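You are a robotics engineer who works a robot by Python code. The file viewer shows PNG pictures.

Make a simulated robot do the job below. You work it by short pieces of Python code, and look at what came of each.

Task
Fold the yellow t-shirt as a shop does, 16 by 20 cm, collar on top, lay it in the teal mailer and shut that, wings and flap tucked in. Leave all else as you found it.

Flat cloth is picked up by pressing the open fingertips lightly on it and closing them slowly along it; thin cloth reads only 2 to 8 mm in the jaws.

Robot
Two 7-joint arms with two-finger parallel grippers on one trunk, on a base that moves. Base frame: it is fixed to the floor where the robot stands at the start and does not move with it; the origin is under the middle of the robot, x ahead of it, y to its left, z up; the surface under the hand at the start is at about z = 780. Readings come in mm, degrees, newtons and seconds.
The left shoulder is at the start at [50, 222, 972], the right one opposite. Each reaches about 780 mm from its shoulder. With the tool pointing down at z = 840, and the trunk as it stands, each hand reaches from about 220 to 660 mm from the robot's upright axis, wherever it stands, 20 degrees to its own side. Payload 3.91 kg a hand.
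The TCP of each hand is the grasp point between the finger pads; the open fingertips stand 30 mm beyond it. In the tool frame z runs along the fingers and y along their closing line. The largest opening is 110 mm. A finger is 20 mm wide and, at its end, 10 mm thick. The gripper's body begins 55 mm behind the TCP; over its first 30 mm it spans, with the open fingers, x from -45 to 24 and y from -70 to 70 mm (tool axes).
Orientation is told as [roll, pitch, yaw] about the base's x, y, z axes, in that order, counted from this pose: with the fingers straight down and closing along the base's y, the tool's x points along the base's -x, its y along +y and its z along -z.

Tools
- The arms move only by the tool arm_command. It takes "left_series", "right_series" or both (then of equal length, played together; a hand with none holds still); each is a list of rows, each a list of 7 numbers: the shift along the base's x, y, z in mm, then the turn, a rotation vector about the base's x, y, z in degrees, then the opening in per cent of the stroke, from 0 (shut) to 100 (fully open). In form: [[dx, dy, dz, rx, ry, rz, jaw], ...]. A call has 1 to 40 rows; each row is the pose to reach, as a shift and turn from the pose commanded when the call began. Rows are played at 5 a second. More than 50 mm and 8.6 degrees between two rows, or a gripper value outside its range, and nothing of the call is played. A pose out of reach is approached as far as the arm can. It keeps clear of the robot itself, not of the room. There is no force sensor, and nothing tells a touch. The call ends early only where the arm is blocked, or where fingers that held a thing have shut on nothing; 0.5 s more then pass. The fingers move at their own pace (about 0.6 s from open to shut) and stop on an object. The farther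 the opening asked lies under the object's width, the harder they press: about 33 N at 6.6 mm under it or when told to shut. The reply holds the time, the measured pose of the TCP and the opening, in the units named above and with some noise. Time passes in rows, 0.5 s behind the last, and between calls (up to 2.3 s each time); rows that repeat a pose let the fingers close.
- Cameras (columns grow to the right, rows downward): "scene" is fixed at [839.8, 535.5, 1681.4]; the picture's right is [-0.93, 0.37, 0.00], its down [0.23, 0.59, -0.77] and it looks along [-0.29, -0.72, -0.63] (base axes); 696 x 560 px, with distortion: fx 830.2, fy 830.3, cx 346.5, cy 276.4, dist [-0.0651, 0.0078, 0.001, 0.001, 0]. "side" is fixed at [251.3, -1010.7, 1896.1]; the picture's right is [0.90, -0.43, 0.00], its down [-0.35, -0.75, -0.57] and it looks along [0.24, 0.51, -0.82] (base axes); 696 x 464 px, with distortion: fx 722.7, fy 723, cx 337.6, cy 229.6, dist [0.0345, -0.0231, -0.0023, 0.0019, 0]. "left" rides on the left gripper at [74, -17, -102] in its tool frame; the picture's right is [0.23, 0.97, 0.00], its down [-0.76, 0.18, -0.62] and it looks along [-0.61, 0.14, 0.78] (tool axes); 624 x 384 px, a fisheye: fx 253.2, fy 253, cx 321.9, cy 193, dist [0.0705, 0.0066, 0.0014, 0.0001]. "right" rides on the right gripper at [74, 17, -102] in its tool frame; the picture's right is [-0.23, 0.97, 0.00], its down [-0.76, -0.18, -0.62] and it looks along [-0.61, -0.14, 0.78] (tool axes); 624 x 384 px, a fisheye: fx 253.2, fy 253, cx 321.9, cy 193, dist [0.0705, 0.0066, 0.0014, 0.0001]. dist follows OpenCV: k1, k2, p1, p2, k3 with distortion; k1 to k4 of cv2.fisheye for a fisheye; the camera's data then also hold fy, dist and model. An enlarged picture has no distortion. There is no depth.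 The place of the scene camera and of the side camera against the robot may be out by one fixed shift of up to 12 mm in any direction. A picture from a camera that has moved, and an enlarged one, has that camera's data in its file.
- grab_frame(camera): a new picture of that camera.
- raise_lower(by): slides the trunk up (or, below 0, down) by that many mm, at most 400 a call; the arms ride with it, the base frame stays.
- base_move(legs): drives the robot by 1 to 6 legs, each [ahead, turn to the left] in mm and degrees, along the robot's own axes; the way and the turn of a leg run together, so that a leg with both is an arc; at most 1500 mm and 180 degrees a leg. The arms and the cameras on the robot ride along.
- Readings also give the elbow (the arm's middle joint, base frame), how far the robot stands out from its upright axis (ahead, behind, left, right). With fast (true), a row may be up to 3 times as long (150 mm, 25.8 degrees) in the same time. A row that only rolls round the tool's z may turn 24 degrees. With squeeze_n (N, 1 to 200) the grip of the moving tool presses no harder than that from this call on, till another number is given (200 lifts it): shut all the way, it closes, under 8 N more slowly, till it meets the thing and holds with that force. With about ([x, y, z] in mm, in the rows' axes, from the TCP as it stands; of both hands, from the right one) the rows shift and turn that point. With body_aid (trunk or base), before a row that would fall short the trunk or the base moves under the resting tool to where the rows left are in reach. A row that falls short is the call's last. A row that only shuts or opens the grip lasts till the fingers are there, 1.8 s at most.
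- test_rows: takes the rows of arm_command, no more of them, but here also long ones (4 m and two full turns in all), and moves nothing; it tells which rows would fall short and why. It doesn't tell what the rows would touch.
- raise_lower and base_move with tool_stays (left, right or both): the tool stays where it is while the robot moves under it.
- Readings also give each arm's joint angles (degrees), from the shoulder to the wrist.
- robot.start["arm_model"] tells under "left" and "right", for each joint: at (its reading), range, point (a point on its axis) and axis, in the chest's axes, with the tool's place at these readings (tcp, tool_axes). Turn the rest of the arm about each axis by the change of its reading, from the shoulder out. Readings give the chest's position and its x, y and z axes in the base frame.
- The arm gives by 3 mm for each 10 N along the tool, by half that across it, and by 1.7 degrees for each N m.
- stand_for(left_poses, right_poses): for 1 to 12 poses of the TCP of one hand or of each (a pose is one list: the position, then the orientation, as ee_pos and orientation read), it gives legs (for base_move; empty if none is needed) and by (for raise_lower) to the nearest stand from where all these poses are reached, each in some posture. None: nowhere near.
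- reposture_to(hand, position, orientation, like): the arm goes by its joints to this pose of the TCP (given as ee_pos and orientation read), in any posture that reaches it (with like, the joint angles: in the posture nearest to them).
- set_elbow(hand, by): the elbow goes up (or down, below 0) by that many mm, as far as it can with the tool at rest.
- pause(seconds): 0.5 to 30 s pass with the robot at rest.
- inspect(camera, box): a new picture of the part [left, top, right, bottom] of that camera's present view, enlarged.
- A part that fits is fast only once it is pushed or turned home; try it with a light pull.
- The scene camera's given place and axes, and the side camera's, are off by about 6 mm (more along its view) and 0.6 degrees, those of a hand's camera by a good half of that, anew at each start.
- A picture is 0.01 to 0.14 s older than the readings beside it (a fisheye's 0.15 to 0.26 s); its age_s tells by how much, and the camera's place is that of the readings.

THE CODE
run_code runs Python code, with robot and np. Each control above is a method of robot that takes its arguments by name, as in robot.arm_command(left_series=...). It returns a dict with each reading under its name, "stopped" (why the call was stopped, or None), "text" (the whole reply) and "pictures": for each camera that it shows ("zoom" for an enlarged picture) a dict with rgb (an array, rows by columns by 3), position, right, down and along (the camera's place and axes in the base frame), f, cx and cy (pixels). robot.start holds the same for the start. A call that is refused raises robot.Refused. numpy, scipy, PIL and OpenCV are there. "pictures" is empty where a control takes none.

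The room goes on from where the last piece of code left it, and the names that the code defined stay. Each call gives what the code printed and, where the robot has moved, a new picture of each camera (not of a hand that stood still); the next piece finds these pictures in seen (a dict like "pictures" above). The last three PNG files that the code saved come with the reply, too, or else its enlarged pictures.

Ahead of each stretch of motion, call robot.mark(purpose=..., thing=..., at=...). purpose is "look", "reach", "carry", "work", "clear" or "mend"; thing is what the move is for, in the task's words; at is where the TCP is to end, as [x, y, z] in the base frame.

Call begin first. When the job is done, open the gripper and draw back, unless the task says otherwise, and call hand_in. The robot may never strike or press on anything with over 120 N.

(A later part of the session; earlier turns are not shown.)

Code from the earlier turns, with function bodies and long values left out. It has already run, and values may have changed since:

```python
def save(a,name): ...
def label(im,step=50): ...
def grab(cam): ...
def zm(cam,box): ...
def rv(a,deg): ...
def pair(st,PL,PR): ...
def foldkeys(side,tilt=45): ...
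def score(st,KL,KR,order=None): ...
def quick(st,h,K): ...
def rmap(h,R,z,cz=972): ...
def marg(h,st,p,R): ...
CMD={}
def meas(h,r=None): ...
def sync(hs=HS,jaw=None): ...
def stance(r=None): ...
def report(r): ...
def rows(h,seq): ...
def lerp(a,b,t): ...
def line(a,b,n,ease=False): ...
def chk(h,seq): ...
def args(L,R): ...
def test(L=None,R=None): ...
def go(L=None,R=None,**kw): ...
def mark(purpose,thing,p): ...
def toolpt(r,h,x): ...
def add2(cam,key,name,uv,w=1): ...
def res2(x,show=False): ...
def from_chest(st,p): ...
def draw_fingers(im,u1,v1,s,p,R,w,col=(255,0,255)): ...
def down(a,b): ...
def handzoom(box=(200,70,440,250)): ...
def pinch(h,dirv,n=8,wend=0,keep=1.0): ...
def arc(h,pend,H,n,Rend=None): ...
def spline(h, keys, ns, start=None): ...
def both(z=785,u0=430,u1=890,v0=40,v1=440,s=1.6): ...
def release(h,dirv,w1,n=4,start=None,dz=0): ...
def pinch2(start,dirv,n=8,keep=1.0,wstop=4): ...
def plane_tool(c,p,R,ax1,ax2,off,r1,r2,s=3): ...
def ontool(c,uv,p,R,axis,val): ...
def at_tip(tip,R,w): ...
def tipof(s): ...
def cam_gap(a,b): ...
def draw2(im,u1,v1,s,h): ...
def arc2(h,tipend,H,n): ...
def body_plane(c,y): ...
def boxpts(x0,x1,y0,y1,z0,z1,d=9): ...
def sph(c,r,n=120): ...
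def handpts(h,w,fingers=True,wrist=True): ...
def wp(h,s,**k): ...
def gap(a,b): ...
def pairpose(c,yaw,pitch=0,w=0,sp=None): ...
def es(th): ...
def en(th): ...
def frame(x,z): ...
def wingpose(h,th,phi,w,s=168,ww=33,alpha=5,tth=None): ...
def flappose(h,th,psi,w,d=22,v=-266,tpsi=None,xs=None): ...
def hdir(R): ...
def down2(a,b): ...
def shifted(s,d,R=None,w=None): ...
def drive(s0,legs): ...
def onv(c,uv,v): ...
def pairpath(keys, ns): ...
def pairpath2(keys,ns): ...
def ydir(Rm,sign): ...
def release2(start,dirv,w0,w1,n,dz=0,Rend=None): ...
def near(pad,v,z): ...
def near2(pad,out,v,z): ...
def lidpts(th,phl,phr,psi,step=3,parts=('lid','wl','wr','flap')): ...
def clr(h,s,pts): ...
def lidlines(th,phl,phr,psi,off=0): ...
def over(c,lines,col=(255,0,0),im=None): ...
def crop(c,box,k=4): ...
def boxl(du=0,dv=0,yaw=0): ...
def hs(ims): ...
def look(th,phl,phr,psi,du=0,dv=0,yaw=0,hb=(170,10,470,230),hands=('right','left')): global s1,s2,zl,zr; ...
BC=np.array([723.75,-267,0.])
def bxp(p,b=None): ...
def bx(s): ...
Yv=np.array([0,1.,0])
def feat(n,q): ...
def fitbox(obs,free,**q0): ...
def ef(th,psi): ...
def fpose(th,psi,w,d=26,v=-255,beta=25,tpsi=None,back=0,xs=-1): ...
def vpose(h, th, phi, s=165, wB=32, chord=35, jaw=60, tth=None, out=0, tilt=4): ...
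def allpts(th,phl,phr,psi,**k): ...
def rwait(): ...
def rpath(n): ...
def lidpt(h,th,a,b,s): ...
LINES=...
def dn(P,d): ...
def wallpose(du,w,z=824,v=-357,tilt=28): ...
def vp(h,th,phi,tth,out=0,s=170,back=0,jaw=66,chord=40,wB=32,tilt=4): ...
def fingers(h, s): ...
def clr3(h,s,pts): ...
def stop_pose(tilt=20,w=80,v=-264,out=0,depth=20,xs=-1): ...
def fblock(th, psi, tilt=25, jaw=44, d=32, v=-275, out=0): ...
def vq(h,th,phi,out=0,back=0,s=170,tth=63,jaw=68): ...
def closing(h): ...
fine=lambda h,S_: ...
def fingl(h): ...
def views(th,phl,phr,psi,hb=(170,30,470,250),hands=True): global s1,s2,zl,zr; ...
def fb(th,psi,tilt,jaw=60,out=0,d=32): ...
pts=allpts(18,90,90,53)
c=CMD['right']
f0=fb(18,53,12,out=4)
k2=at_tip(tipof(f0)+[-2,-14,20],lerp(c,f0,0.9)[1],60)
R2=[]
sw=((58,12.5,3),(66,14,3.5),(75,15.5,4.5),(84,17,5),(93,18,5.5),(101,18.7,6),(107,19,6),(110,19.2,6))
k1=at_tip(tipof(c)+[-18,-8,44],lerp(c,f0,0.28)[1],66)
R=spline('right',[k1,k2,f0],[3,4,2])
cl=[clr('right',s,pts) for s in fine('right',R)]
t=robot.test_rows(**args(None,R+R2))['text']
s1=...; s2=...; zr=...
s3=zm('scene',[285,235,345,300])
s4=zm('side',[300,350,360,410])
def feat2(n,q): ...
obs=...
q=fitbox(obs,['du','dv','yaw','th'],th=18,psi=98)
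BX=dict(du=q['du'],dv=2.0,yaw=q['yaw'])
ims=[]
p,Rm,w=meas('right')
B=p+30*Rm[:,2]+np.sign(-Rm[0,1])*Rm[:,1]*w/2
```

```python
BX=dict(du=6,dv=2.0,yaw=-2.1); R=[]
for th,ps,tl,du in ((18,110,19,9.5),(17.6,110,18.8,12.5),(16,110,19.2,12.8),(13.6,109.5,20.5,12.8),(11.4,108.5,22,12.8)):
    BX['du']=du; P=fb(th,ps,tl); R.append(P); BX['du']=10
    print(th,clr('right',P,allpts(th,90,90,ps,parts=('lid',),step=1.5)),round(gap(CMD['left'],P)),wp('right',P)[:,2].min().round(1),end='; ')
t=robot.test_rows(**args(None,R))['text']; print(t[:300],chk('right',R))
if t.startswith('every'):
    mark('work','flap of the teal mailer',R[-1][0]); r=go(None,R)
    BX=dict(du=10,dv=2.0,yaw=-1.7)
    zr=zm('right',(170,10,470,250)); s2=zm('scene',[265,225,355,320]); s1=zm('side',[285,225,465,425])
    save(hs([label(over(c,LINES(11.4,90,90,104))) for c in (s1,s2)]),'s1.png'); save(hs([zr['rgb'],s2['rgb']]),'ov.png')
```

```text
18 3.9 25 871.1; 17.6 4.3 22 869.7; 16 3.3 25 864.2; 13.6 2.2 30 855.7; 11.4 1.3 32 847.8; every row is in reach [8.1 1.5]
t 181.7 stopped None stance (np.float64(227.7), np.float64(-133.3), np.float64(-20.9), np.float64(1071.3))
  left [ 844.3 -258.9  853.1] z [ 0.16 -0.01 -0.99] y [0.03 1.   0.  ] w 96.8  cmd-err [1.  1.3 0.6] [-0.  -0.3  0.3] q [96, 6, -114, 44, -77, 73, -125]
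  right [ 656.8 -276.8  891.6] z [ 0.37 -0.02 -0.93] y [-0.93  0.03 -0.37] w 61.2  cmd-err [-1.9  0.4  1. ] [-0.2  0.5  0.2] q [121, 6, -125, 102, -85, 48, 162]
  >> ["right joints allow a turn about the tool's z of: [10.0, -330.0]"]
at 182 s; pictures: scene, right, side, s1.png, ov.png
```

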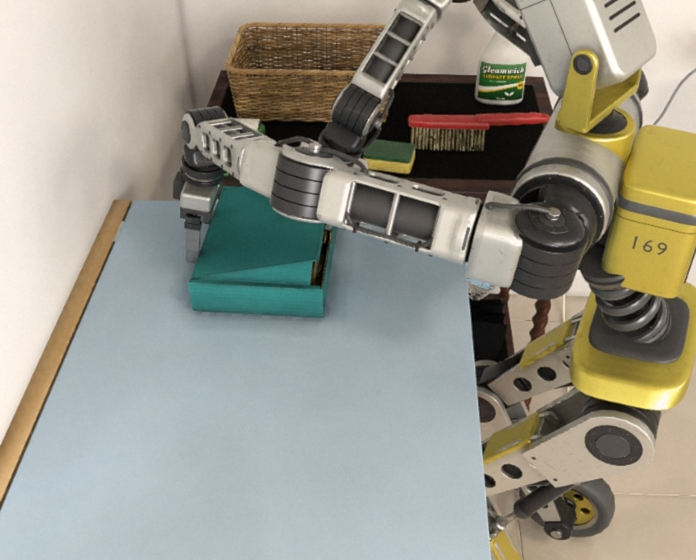

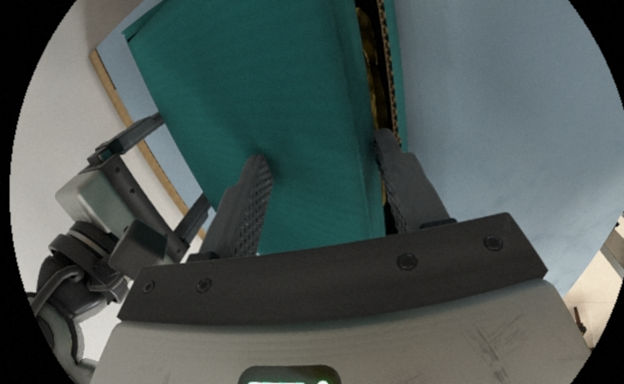

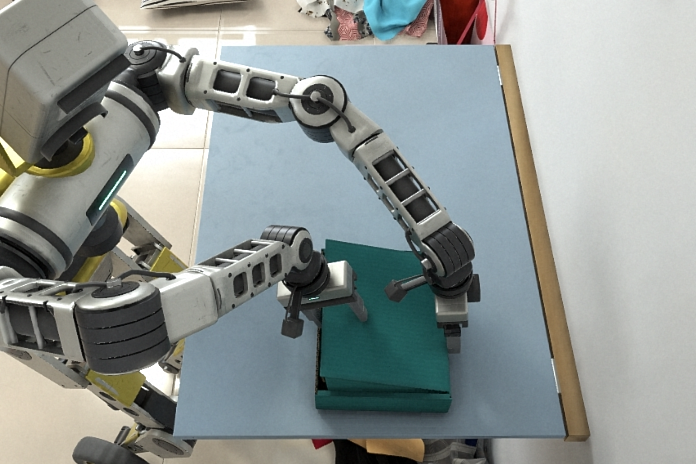

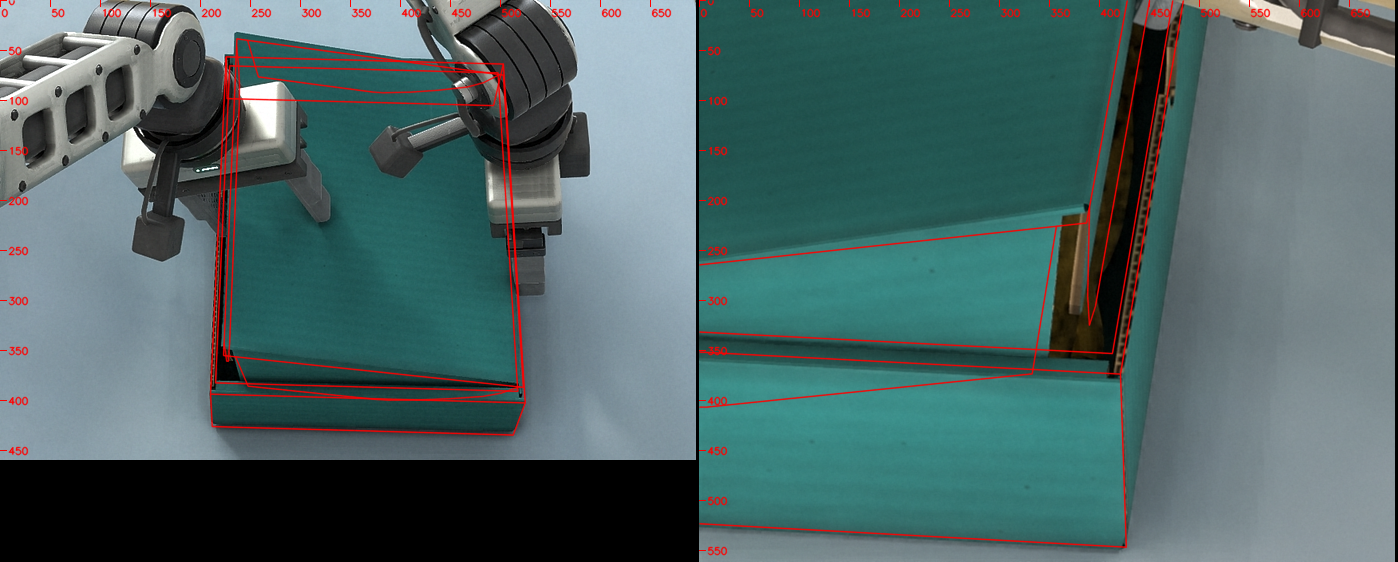

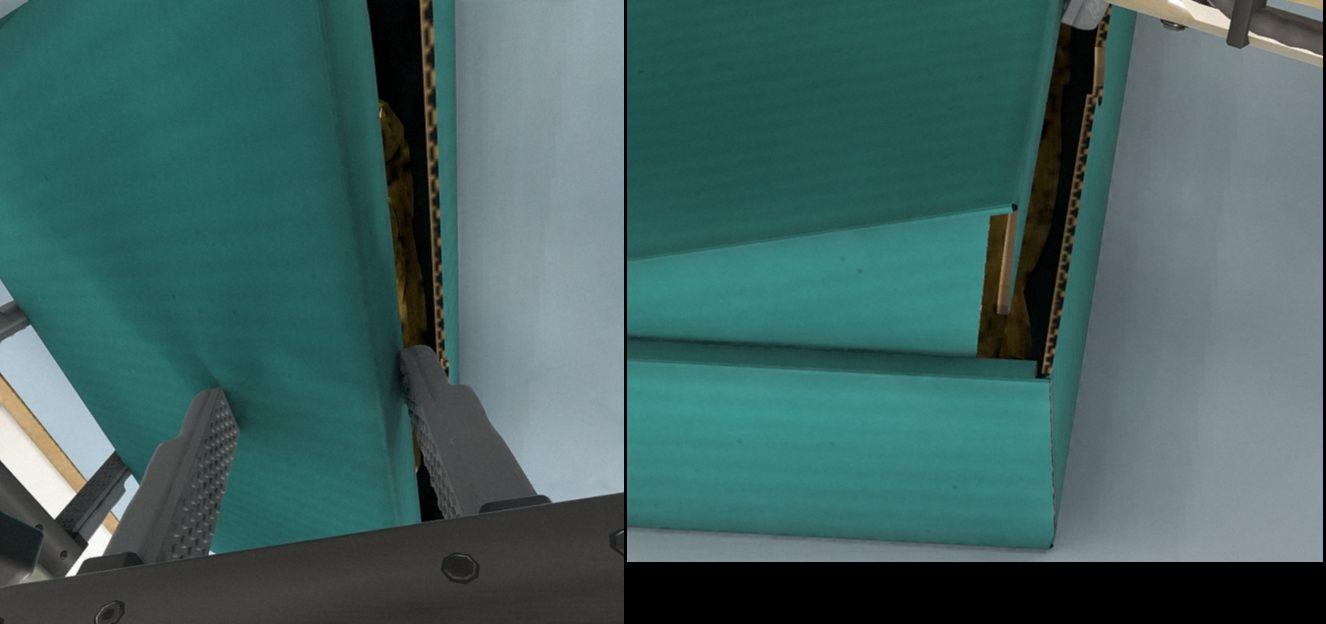

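```python
BX=dict(du=10,dv=2.0,yaw=-2.1)
def tobox(p): return (np.array(p)-BC-[BX['du'],BX['dv'],0])@rv([0,0,1],BX['yaw'])+BC
def edges(s):
    t=tipof(s); y=s[1][:,1]*np.sign(s[1][0,1]); return tobox(t-y*s[2]/2),tobox(t+y*s[2]/2)
def two(N,F):
    N=np.array(N,float); F=np.array(F,float); y=F-N; w=np.linalg.norm(y); y/=w; z=np.array([y[2],0,-y[0]])
    return bx(at_tip((N+F)/2,frame(-Yv,z),w))
N0,F0=edges(CMD['right']); print(N0.round(1),F0.round(1),[e.round(1) for e in edges(meas('right'))])
R=[two(N0+[a,0,b],F0+[c_,0,d]) for a,b,c_,d in ((-4.5,-1.5,-2.5,-6),(-14,-1,-2.5,-8),(-22,-1.5,-2.5,-11),(-23,-8,-3.5,-19),(-23,-16,-4.5,-27),(-23,-21,-4.5,-32.5))]
print([(np.round(edges(s)[0][[0,2]],1).tolist(),np.round(edges(s)[1][[0,2]],1).tolist(),round(s[2],1)) for s in R])
c=CMD['left']
l1=(c[0]+[4,0,12],c[1],96); l2=(c[0]+[0,22,55],c[1],96); l3=(c[0]+[-16,62,100],c[1],96)
L=[c,c]+spline('left',[l1,l2,l3],[1,1,2])
L[3]=(c[0]+[3,14,50],c[1],96)
print([round(gap(a,b)) for a,b in zip(L,R)],chk('left',L),chk('right',R))
t=robot.test_rows(**args(L,R))['text']; print(t[:300])
if t.startswith('every'):
    mark('work','lid of the teal mailer',R[-1][0]); r=go(L,R)
    zr=zm('right',(170,10,470,250)); s2=zm('scene',[180,185,360,325]); s1=zm('side',[295,235,465,425])
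    save(hs([label(over(c,LINES(0,90,90,90)[:1]+LINES(0,90,90,90)[4:])) for c in (s1,s2)]),'s1.png'); save(hs([zr['rgb'],s2['rgb']]),'ov.png')
```

```text
[ 632.6 -281.9  851.6] [ 688.2 -281.9  874.1] [array([ 629.8, -281.8,  852.5]), array([ 686.7, -281.5,  874.9])]
[([628.1, 850.1], [685.7, 868.1], np.float64(60.4)), ([618.6, 850.6], [685.7, 866.1], np.float64(68.9)), ([610.6, 850.1], [685.7, 863.1], np.float64(76.2)), ([609.6, 843.6], [684.7, 855.1], np.float64(76.0)), ([609.6, 835.6], [683.7, 847.1], np.float64(75.0)), ([609.6, 830.6], [683.7, 841.6], np.float64(74.9))]
[27, 24, 29, 33, 49, 50] [44.7  0. ] [8.  4.7]
every row is in reach
t 183.5 stopped None stance (np.float64(227.7), np.float64(-133.3), np.float64(-20.9), np.float64(1071.6))
  left [ 827.1 -197.7  952.5] z [ 0.16 -0.01 -0.99] y [ 0.03  1.   -0.  ] w 96.8  cmd-err [-0.2  0.6 -0. ] [-0.  -0.1  0.1] q [110, 21, -114, 65, -74, 79, -121]
  right [ 651.9 -277.3  867. ] z [ 0.16 -0.01 -0.99] y [-0.99  0.03 -0.16] w 76.0  cmd-err [ 0.1 -0.4  1.3] [-0.  -0.6  0.2] q [114, 5, -123, 92, -72, 57, 148]
  >> ["left joints allow a turn about the tool's z of: [50.0, -300.0]", "right joints allow a turn about the tool's z of: [40.0, -320.0]"]
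at 184 s; pictures: scene, right, left, side, s1.png, ov.png
```

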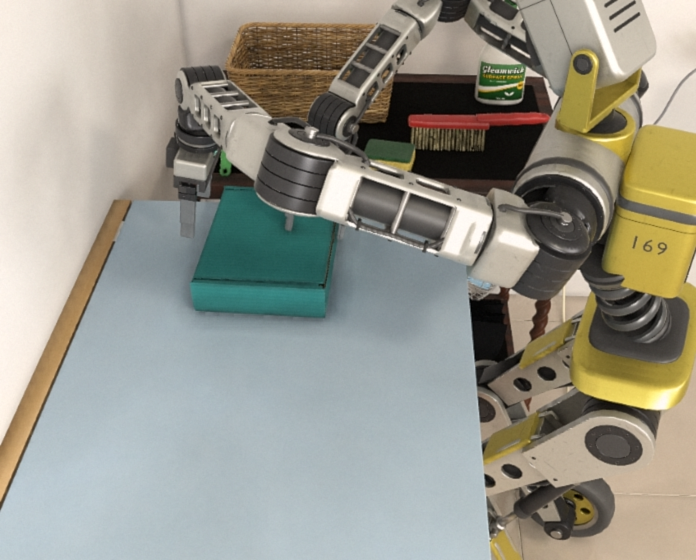

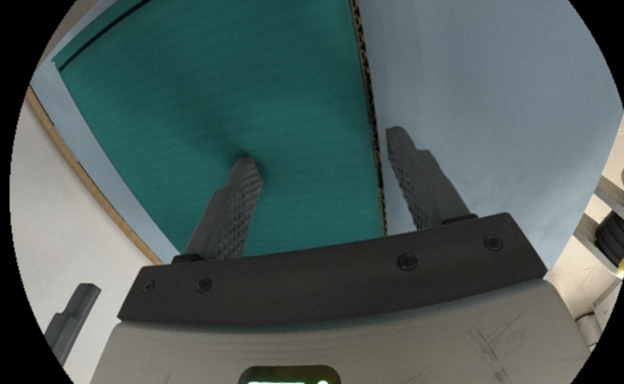

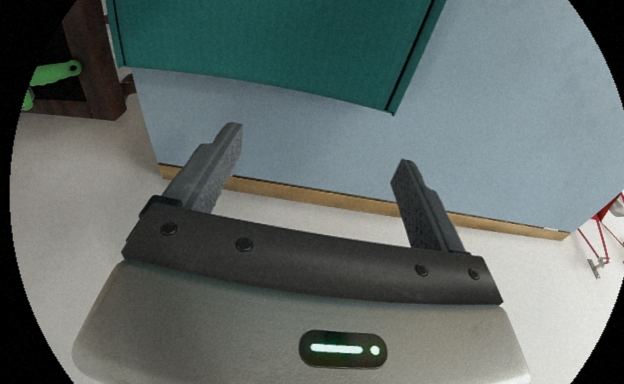

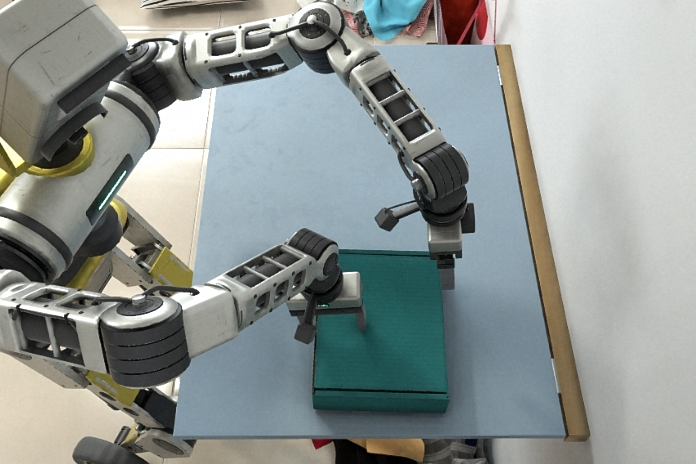

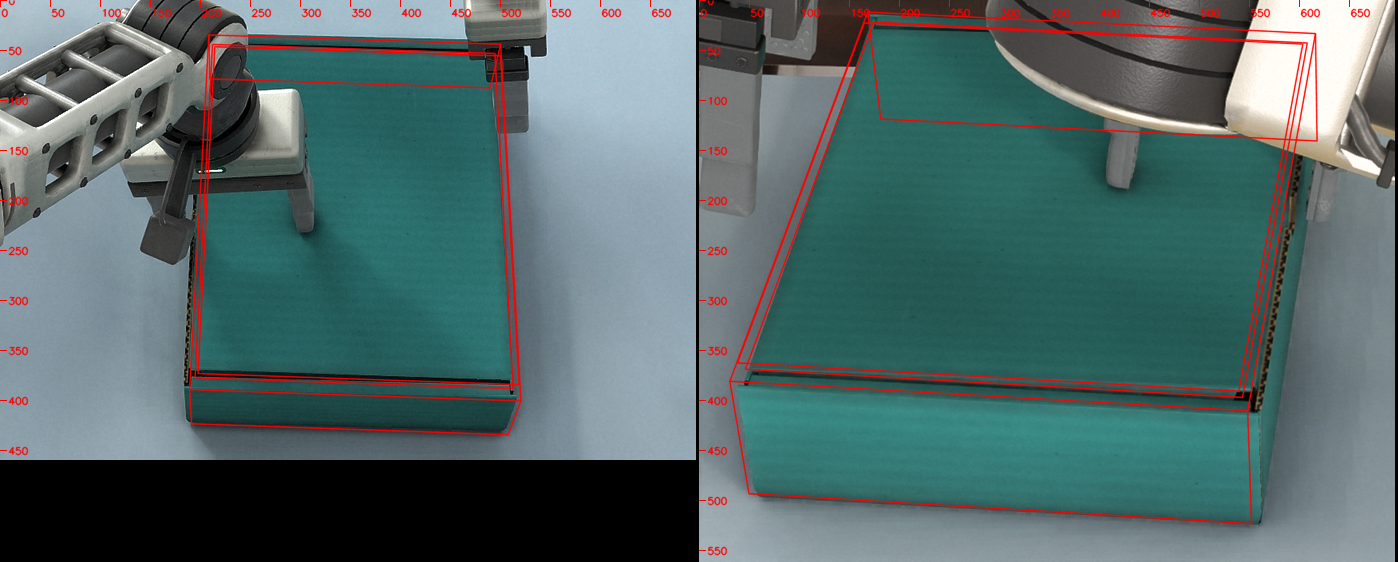

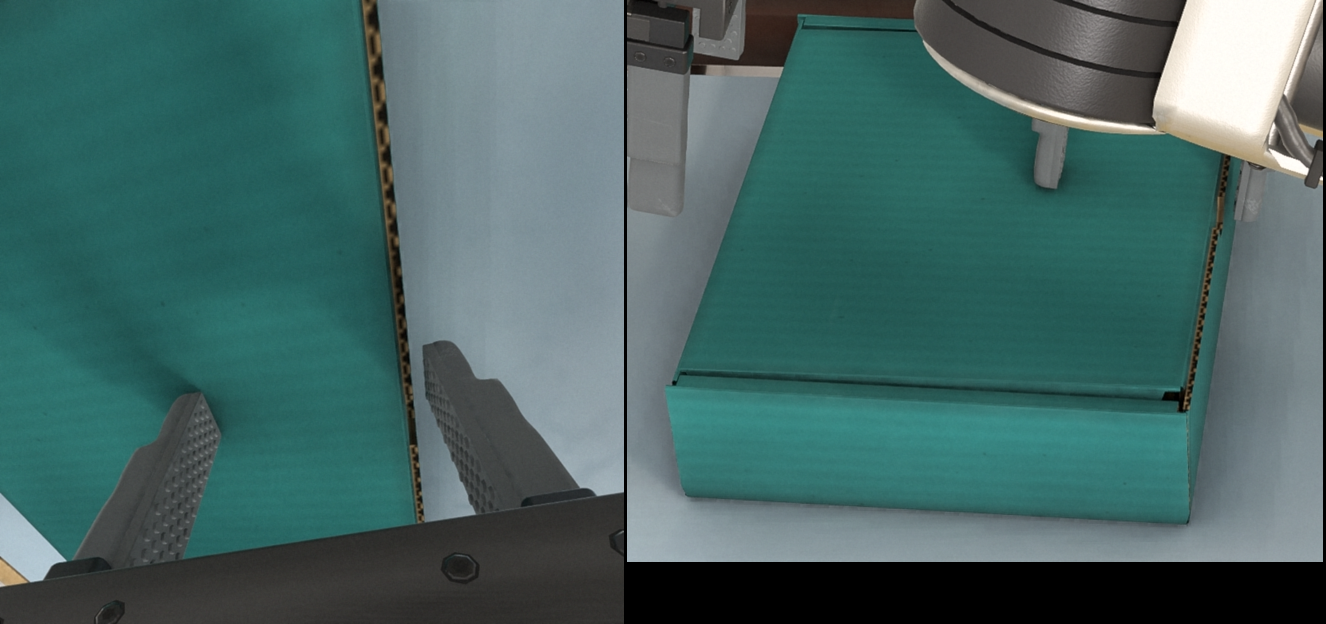

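```python
a=zm('scene',[185,262,245,315]); b=zm('scene',[280,268,340,322]); c_=zm('side',[305,372,365,415]); d=zm('side',[400,372,460,415])
save(hs([a['rgb'],b['rgb']]),'s1.png'); save(hs([c_['rgb'],d['rgb']]),'s2.png')
print([e.round(1) for e in edges(meas('right'))])
```

```text
[array([ 609.5, -282.4,  831.4]), array([ 684.6, -282.1,  843.3])]
at 184 s; pictures: s1.png, s2.png
```

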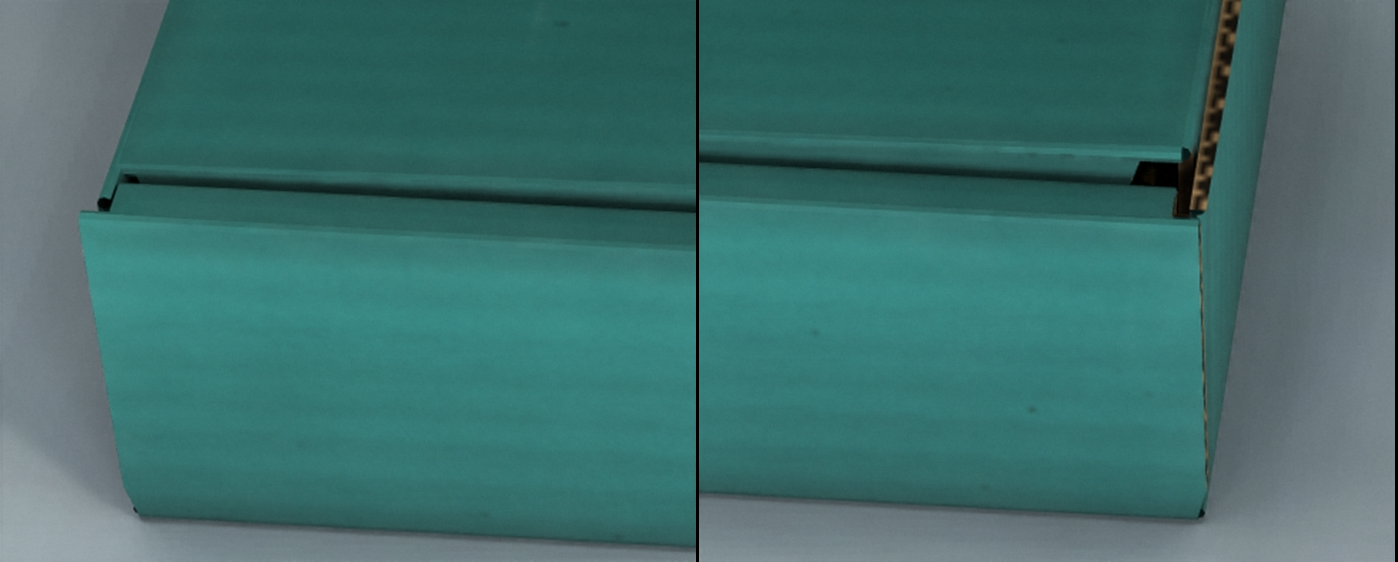

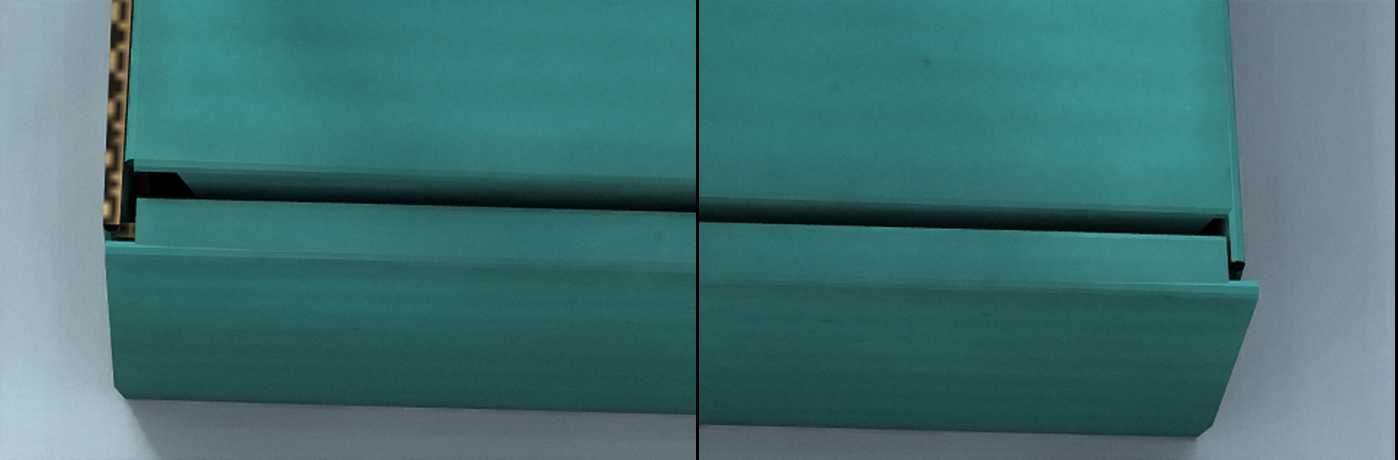

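```python
c=CMD['right']; R1=[(c[0]+[0,0,-2.2],c[1],c[2]),(c[0]+[0,0,-3.6],c[1],c[2])]
mark('work','lid of the teal mailer',R1[-1][0]); r=go(None,R1)
print([e.round(1) for e in edges(meas('right'))])
c=CMD['right']; R=spline('right',[(c[0]+[-3,0,30],c[1],c[2]),(c[0]+[-75,-50,125],c[1],100)],[2,4])
c=CMD['left']; L=spline('left',[(c[0]+[-105,150,45],c[1],100)],[6])
t=robot.test_rows(**args(L,R))['text']; print(t[:300],chk('left',L),chk('right',R),[round(gap(a,b)) for a,b in zip(L,R)])
if t.startswith('every'):
    mark('clear','teal mailer',R[-1][0]); r=go(L,R)
    a=zm('scene',[180,180,360,325]); b=zm('scene',[280,268,340,322]); c_=zm('side',[295,235,465,425]); d=zm('side',[305,372,365,415])
    save(hs([a['rgb'],b['rgb']]),'s1.png'); save(hs([c_['rgb'],d['rgb']]),'s2.png')
```

```text
t 184.3 stopped None stance (np.float64(227.4), np.float64(-133.3), np.float64(-20.9), np.float64(1071.6))
  left [ 826.9 -197.7  953.1] z [ 0.16 -0.01 -0.99] y [ 0.03  1.   -0.  ] w 96.8  cmd-err [-0.5  0.6  0.6] [-0.  -0.1  0.1] q [110, 21, -114, 65, -74, 79, -121]
  right [ 651.9 -277.3  864.2] z [ 0.16 -0.01 -0.99] y [-0.99  0.03 -0.16] w 75.6  cmd-err [ 0.1 -0.4  2.1] [-0.  -0.6  0.2] q [114, 5, -123, 92, -72, 56, 148]
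  >> ["right joints allow a turn about the tool's z of: [40.0, -320.0]"]
[array([ 609.7, -282.4,  828.7]), array([ 684.4, -282.1,  840.5])]
every row is in reach [31.4  0. ] [43.7  0. ] [52, 62, 84, 114, 154, 199]
t 186.0 stopped None stance (np.float64(228.1), np.float64(-133.4), np.float64(-20.9), np.float64(1071.2))
  left [722.1 -48.  997.4] z [ 0.16 -0.01 -0.99] y [ 0.04  1.   -0.  ] w 100.1  cmd-err [-0.3  0.2 -0.1] [-0.2  0.   0.1] q [128, 55, -116, 109, -76, 86, -111]
  right [ 576.6 -327.5  987.3] z [ 0.15 -0.   -0.99] y [-0.99  0.04 -0.15] w 99.7  cmd-err [-0.2 -0.6  0.2] [ 0.1 -0.3 -0. ] q [132, 24, -117, 110, -63, 67, 145]
  >> ["left joints allow a turn about the tool's z of: [60.0, -290.0]", "right joints allow a turn about the tool's z of: [50.0, -320.0]"]
at 186 s; pictures: scene, right, left, side, s1.png, s2.png
```

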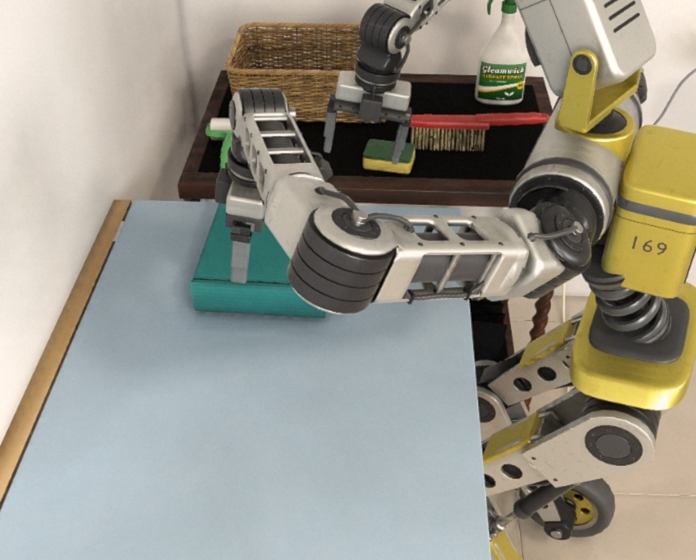

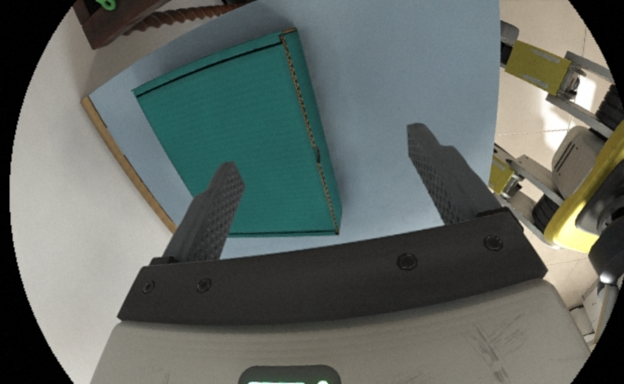

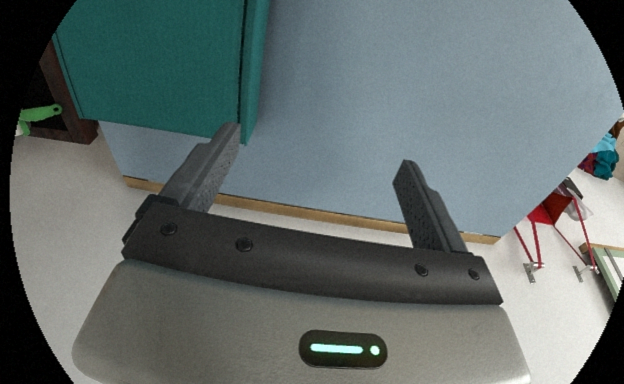

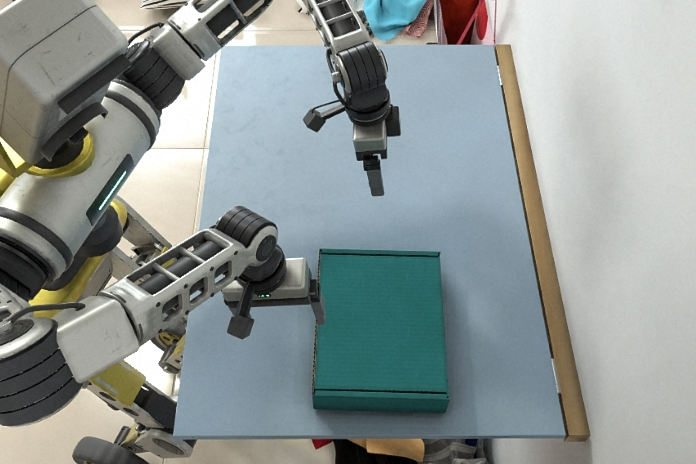

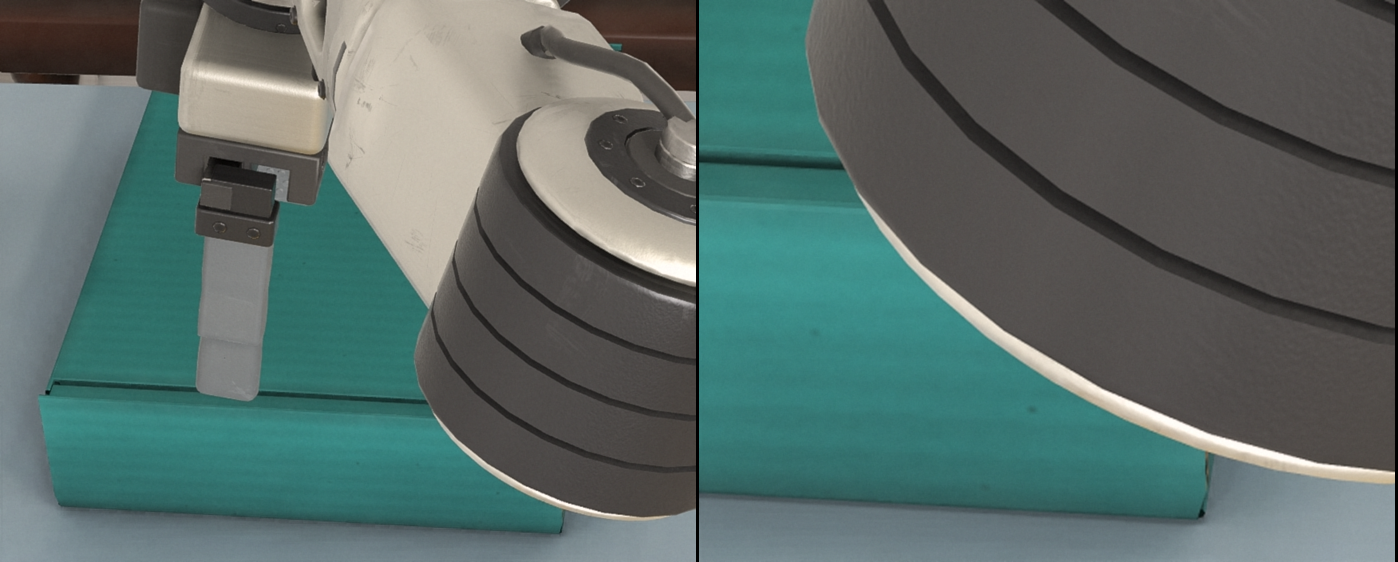

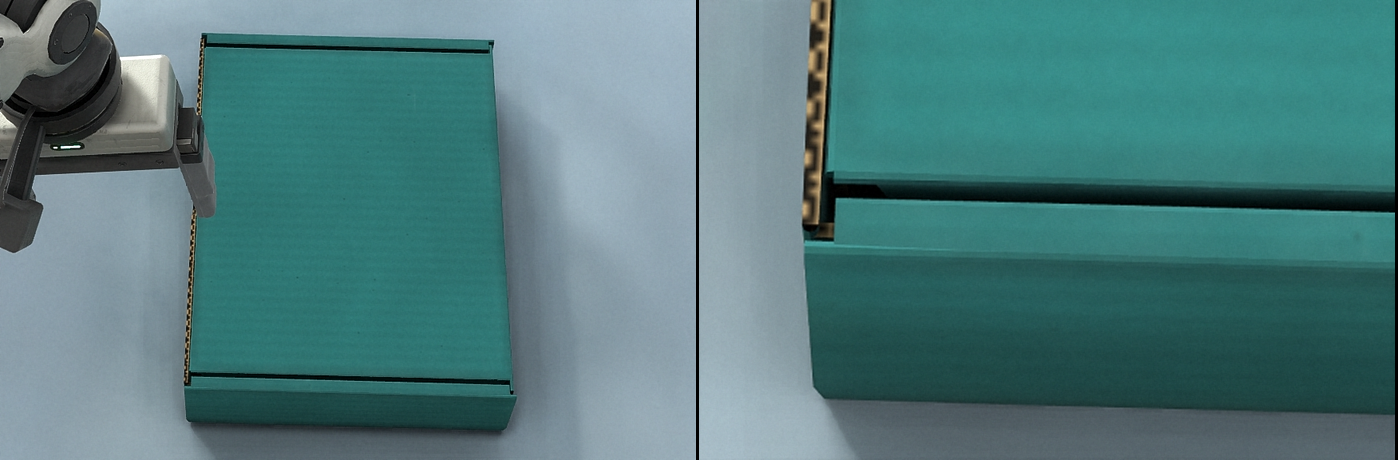

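```python
r=robot.pause(seconds=3); report(r)
d2=zm('side',[305,372,365,415]); zr=zm('right',(250,10,380,250))
save(hs([d['rgb'],d2['rgb']]),'s1.png'); save(zr['rgb'],'s3.png')
P0=robot.start['pictures']
save(np.vstack([hs([P0['scene']['rgb'],grab('scene')['rgb']]),hs([P0['side']['rgb'],grab('side')['rgb']])]),'s2.png')
c_=zm('side',[295,235,465,425])
q=fitbox([(c_,'FL',(201,33)),(c_,'FR',(184,387)),(c_,'BR',(517,396)),(c_,'BL',(494,41))],['du','dv','yaw'])
```

```text
t 189.0 stopped None stance (np.float64(227.8), np.float64(-133.3), np.float64(-20.9), np.float64(1071.2))
  left [722.1 -48.  997.4] z [ 0.15 -0.01 -0.99] y [ 0.04  1.   -0.  ] w 100.1  cmd-err [-0.3  0.2 -0.1] [-0.1  0.2  0.1] q [128, 54, -116, 109, -76, 86, -111]
  right [ 576.3 -327.1  986.9] z [ 0.15 -0.01 -0.99] y [-0.99  0.04 -0.15] w 99.7  cmd-err [-0.5 -0.2 -0.2] [0. 0. 0.] q [132, 23, -117, 110, -62, 67, 145]
{'du': 6.3, 'dv': 4.0, 'yaw': -1.7} [[0.6, -0.0], [0.6, 0.2], [-0.8, 0.3], [-0.5, -0.4]]
at 189 s; pictures: scene, side, s1.png, s3.png, s2.png
```

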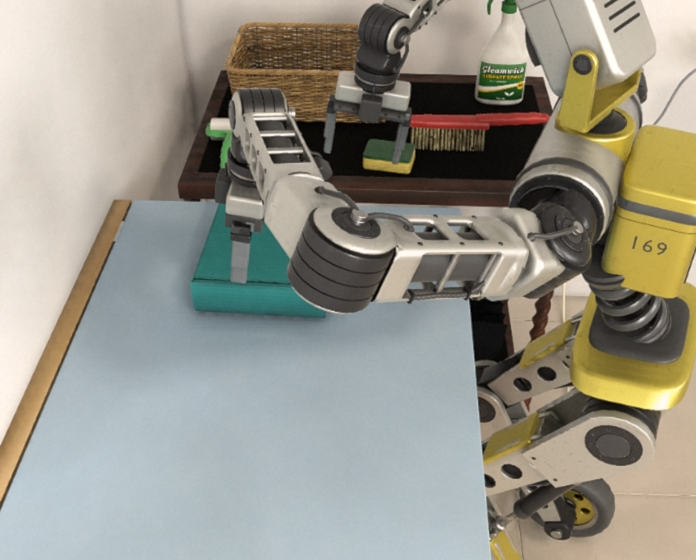

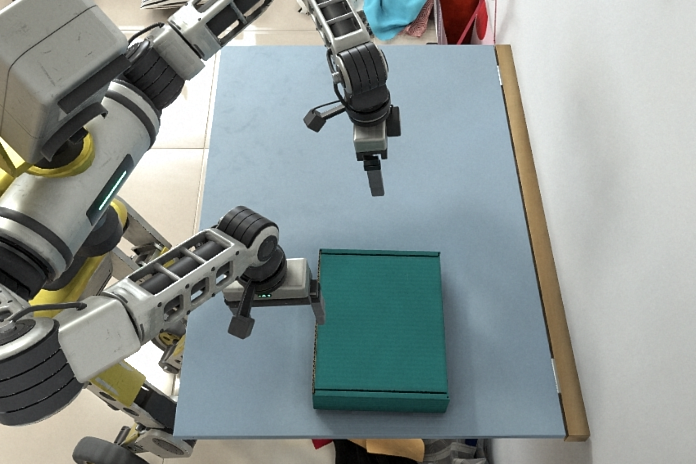

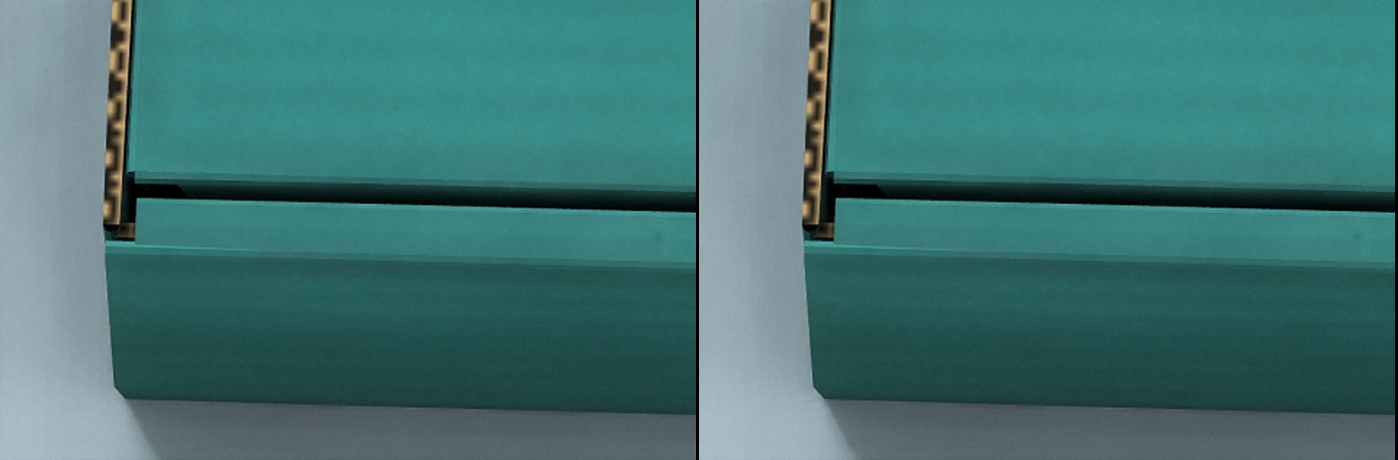

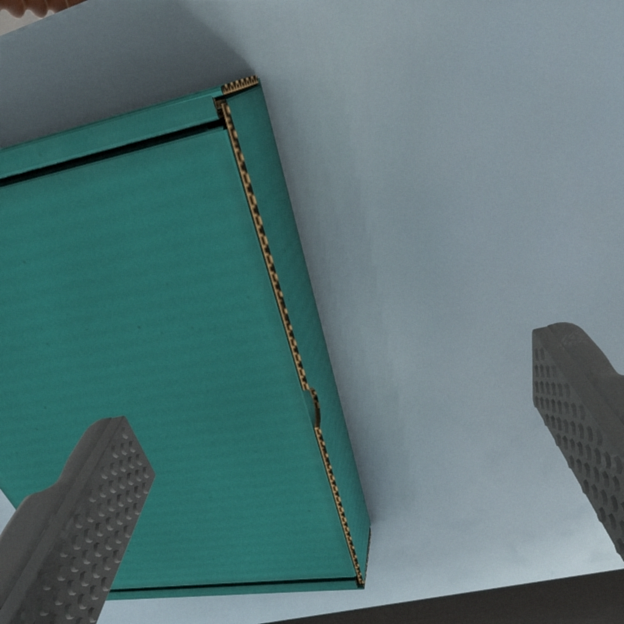

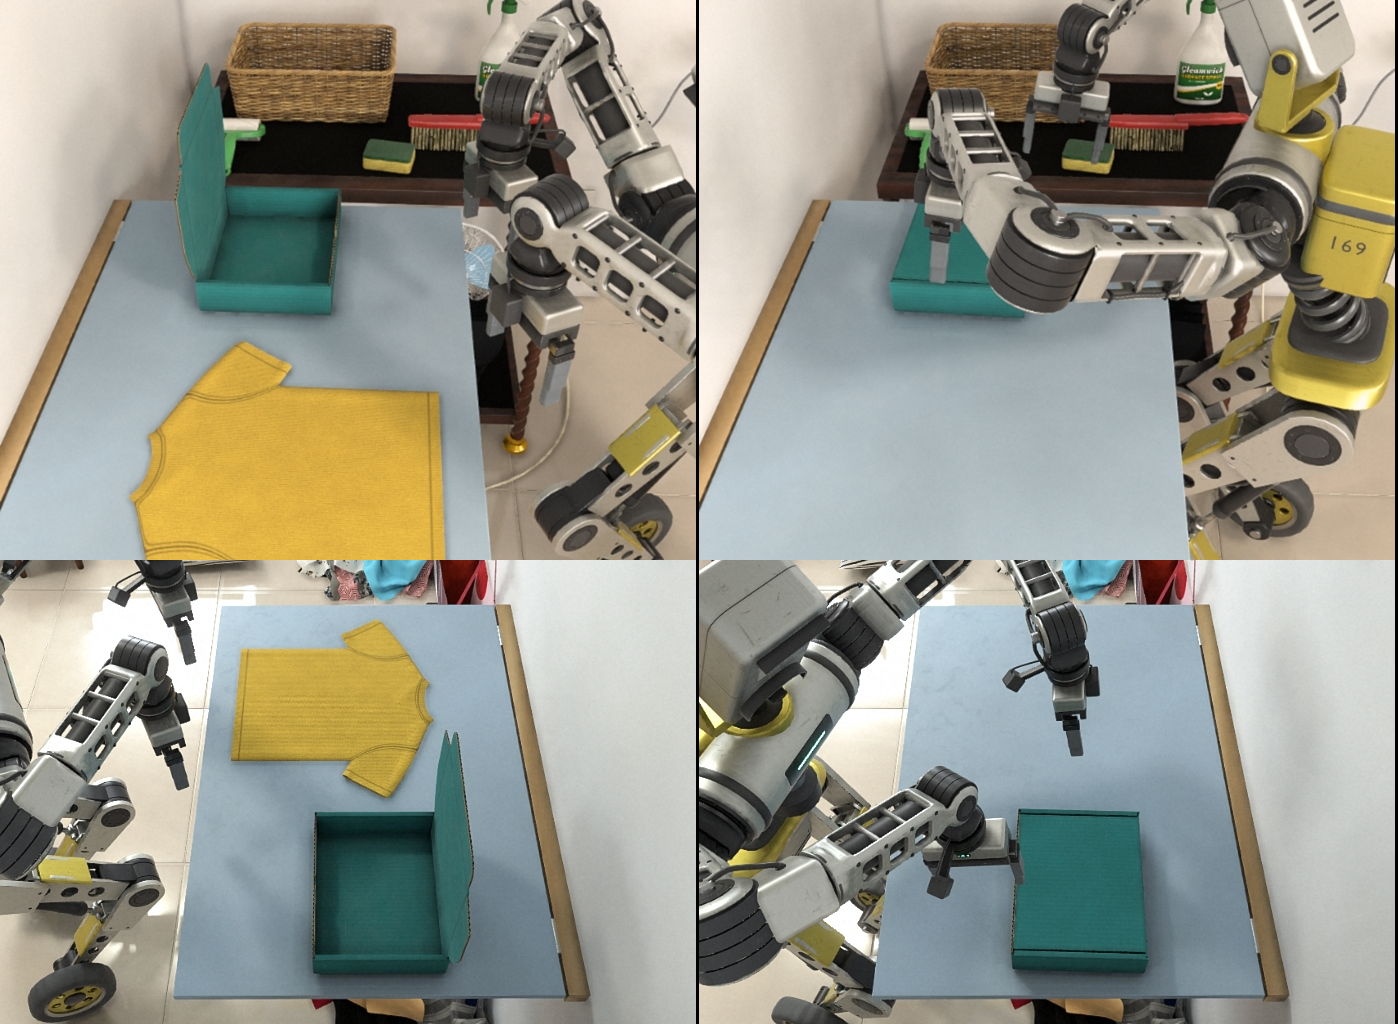

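Request:
hand_in()

```text
Handed in.
```

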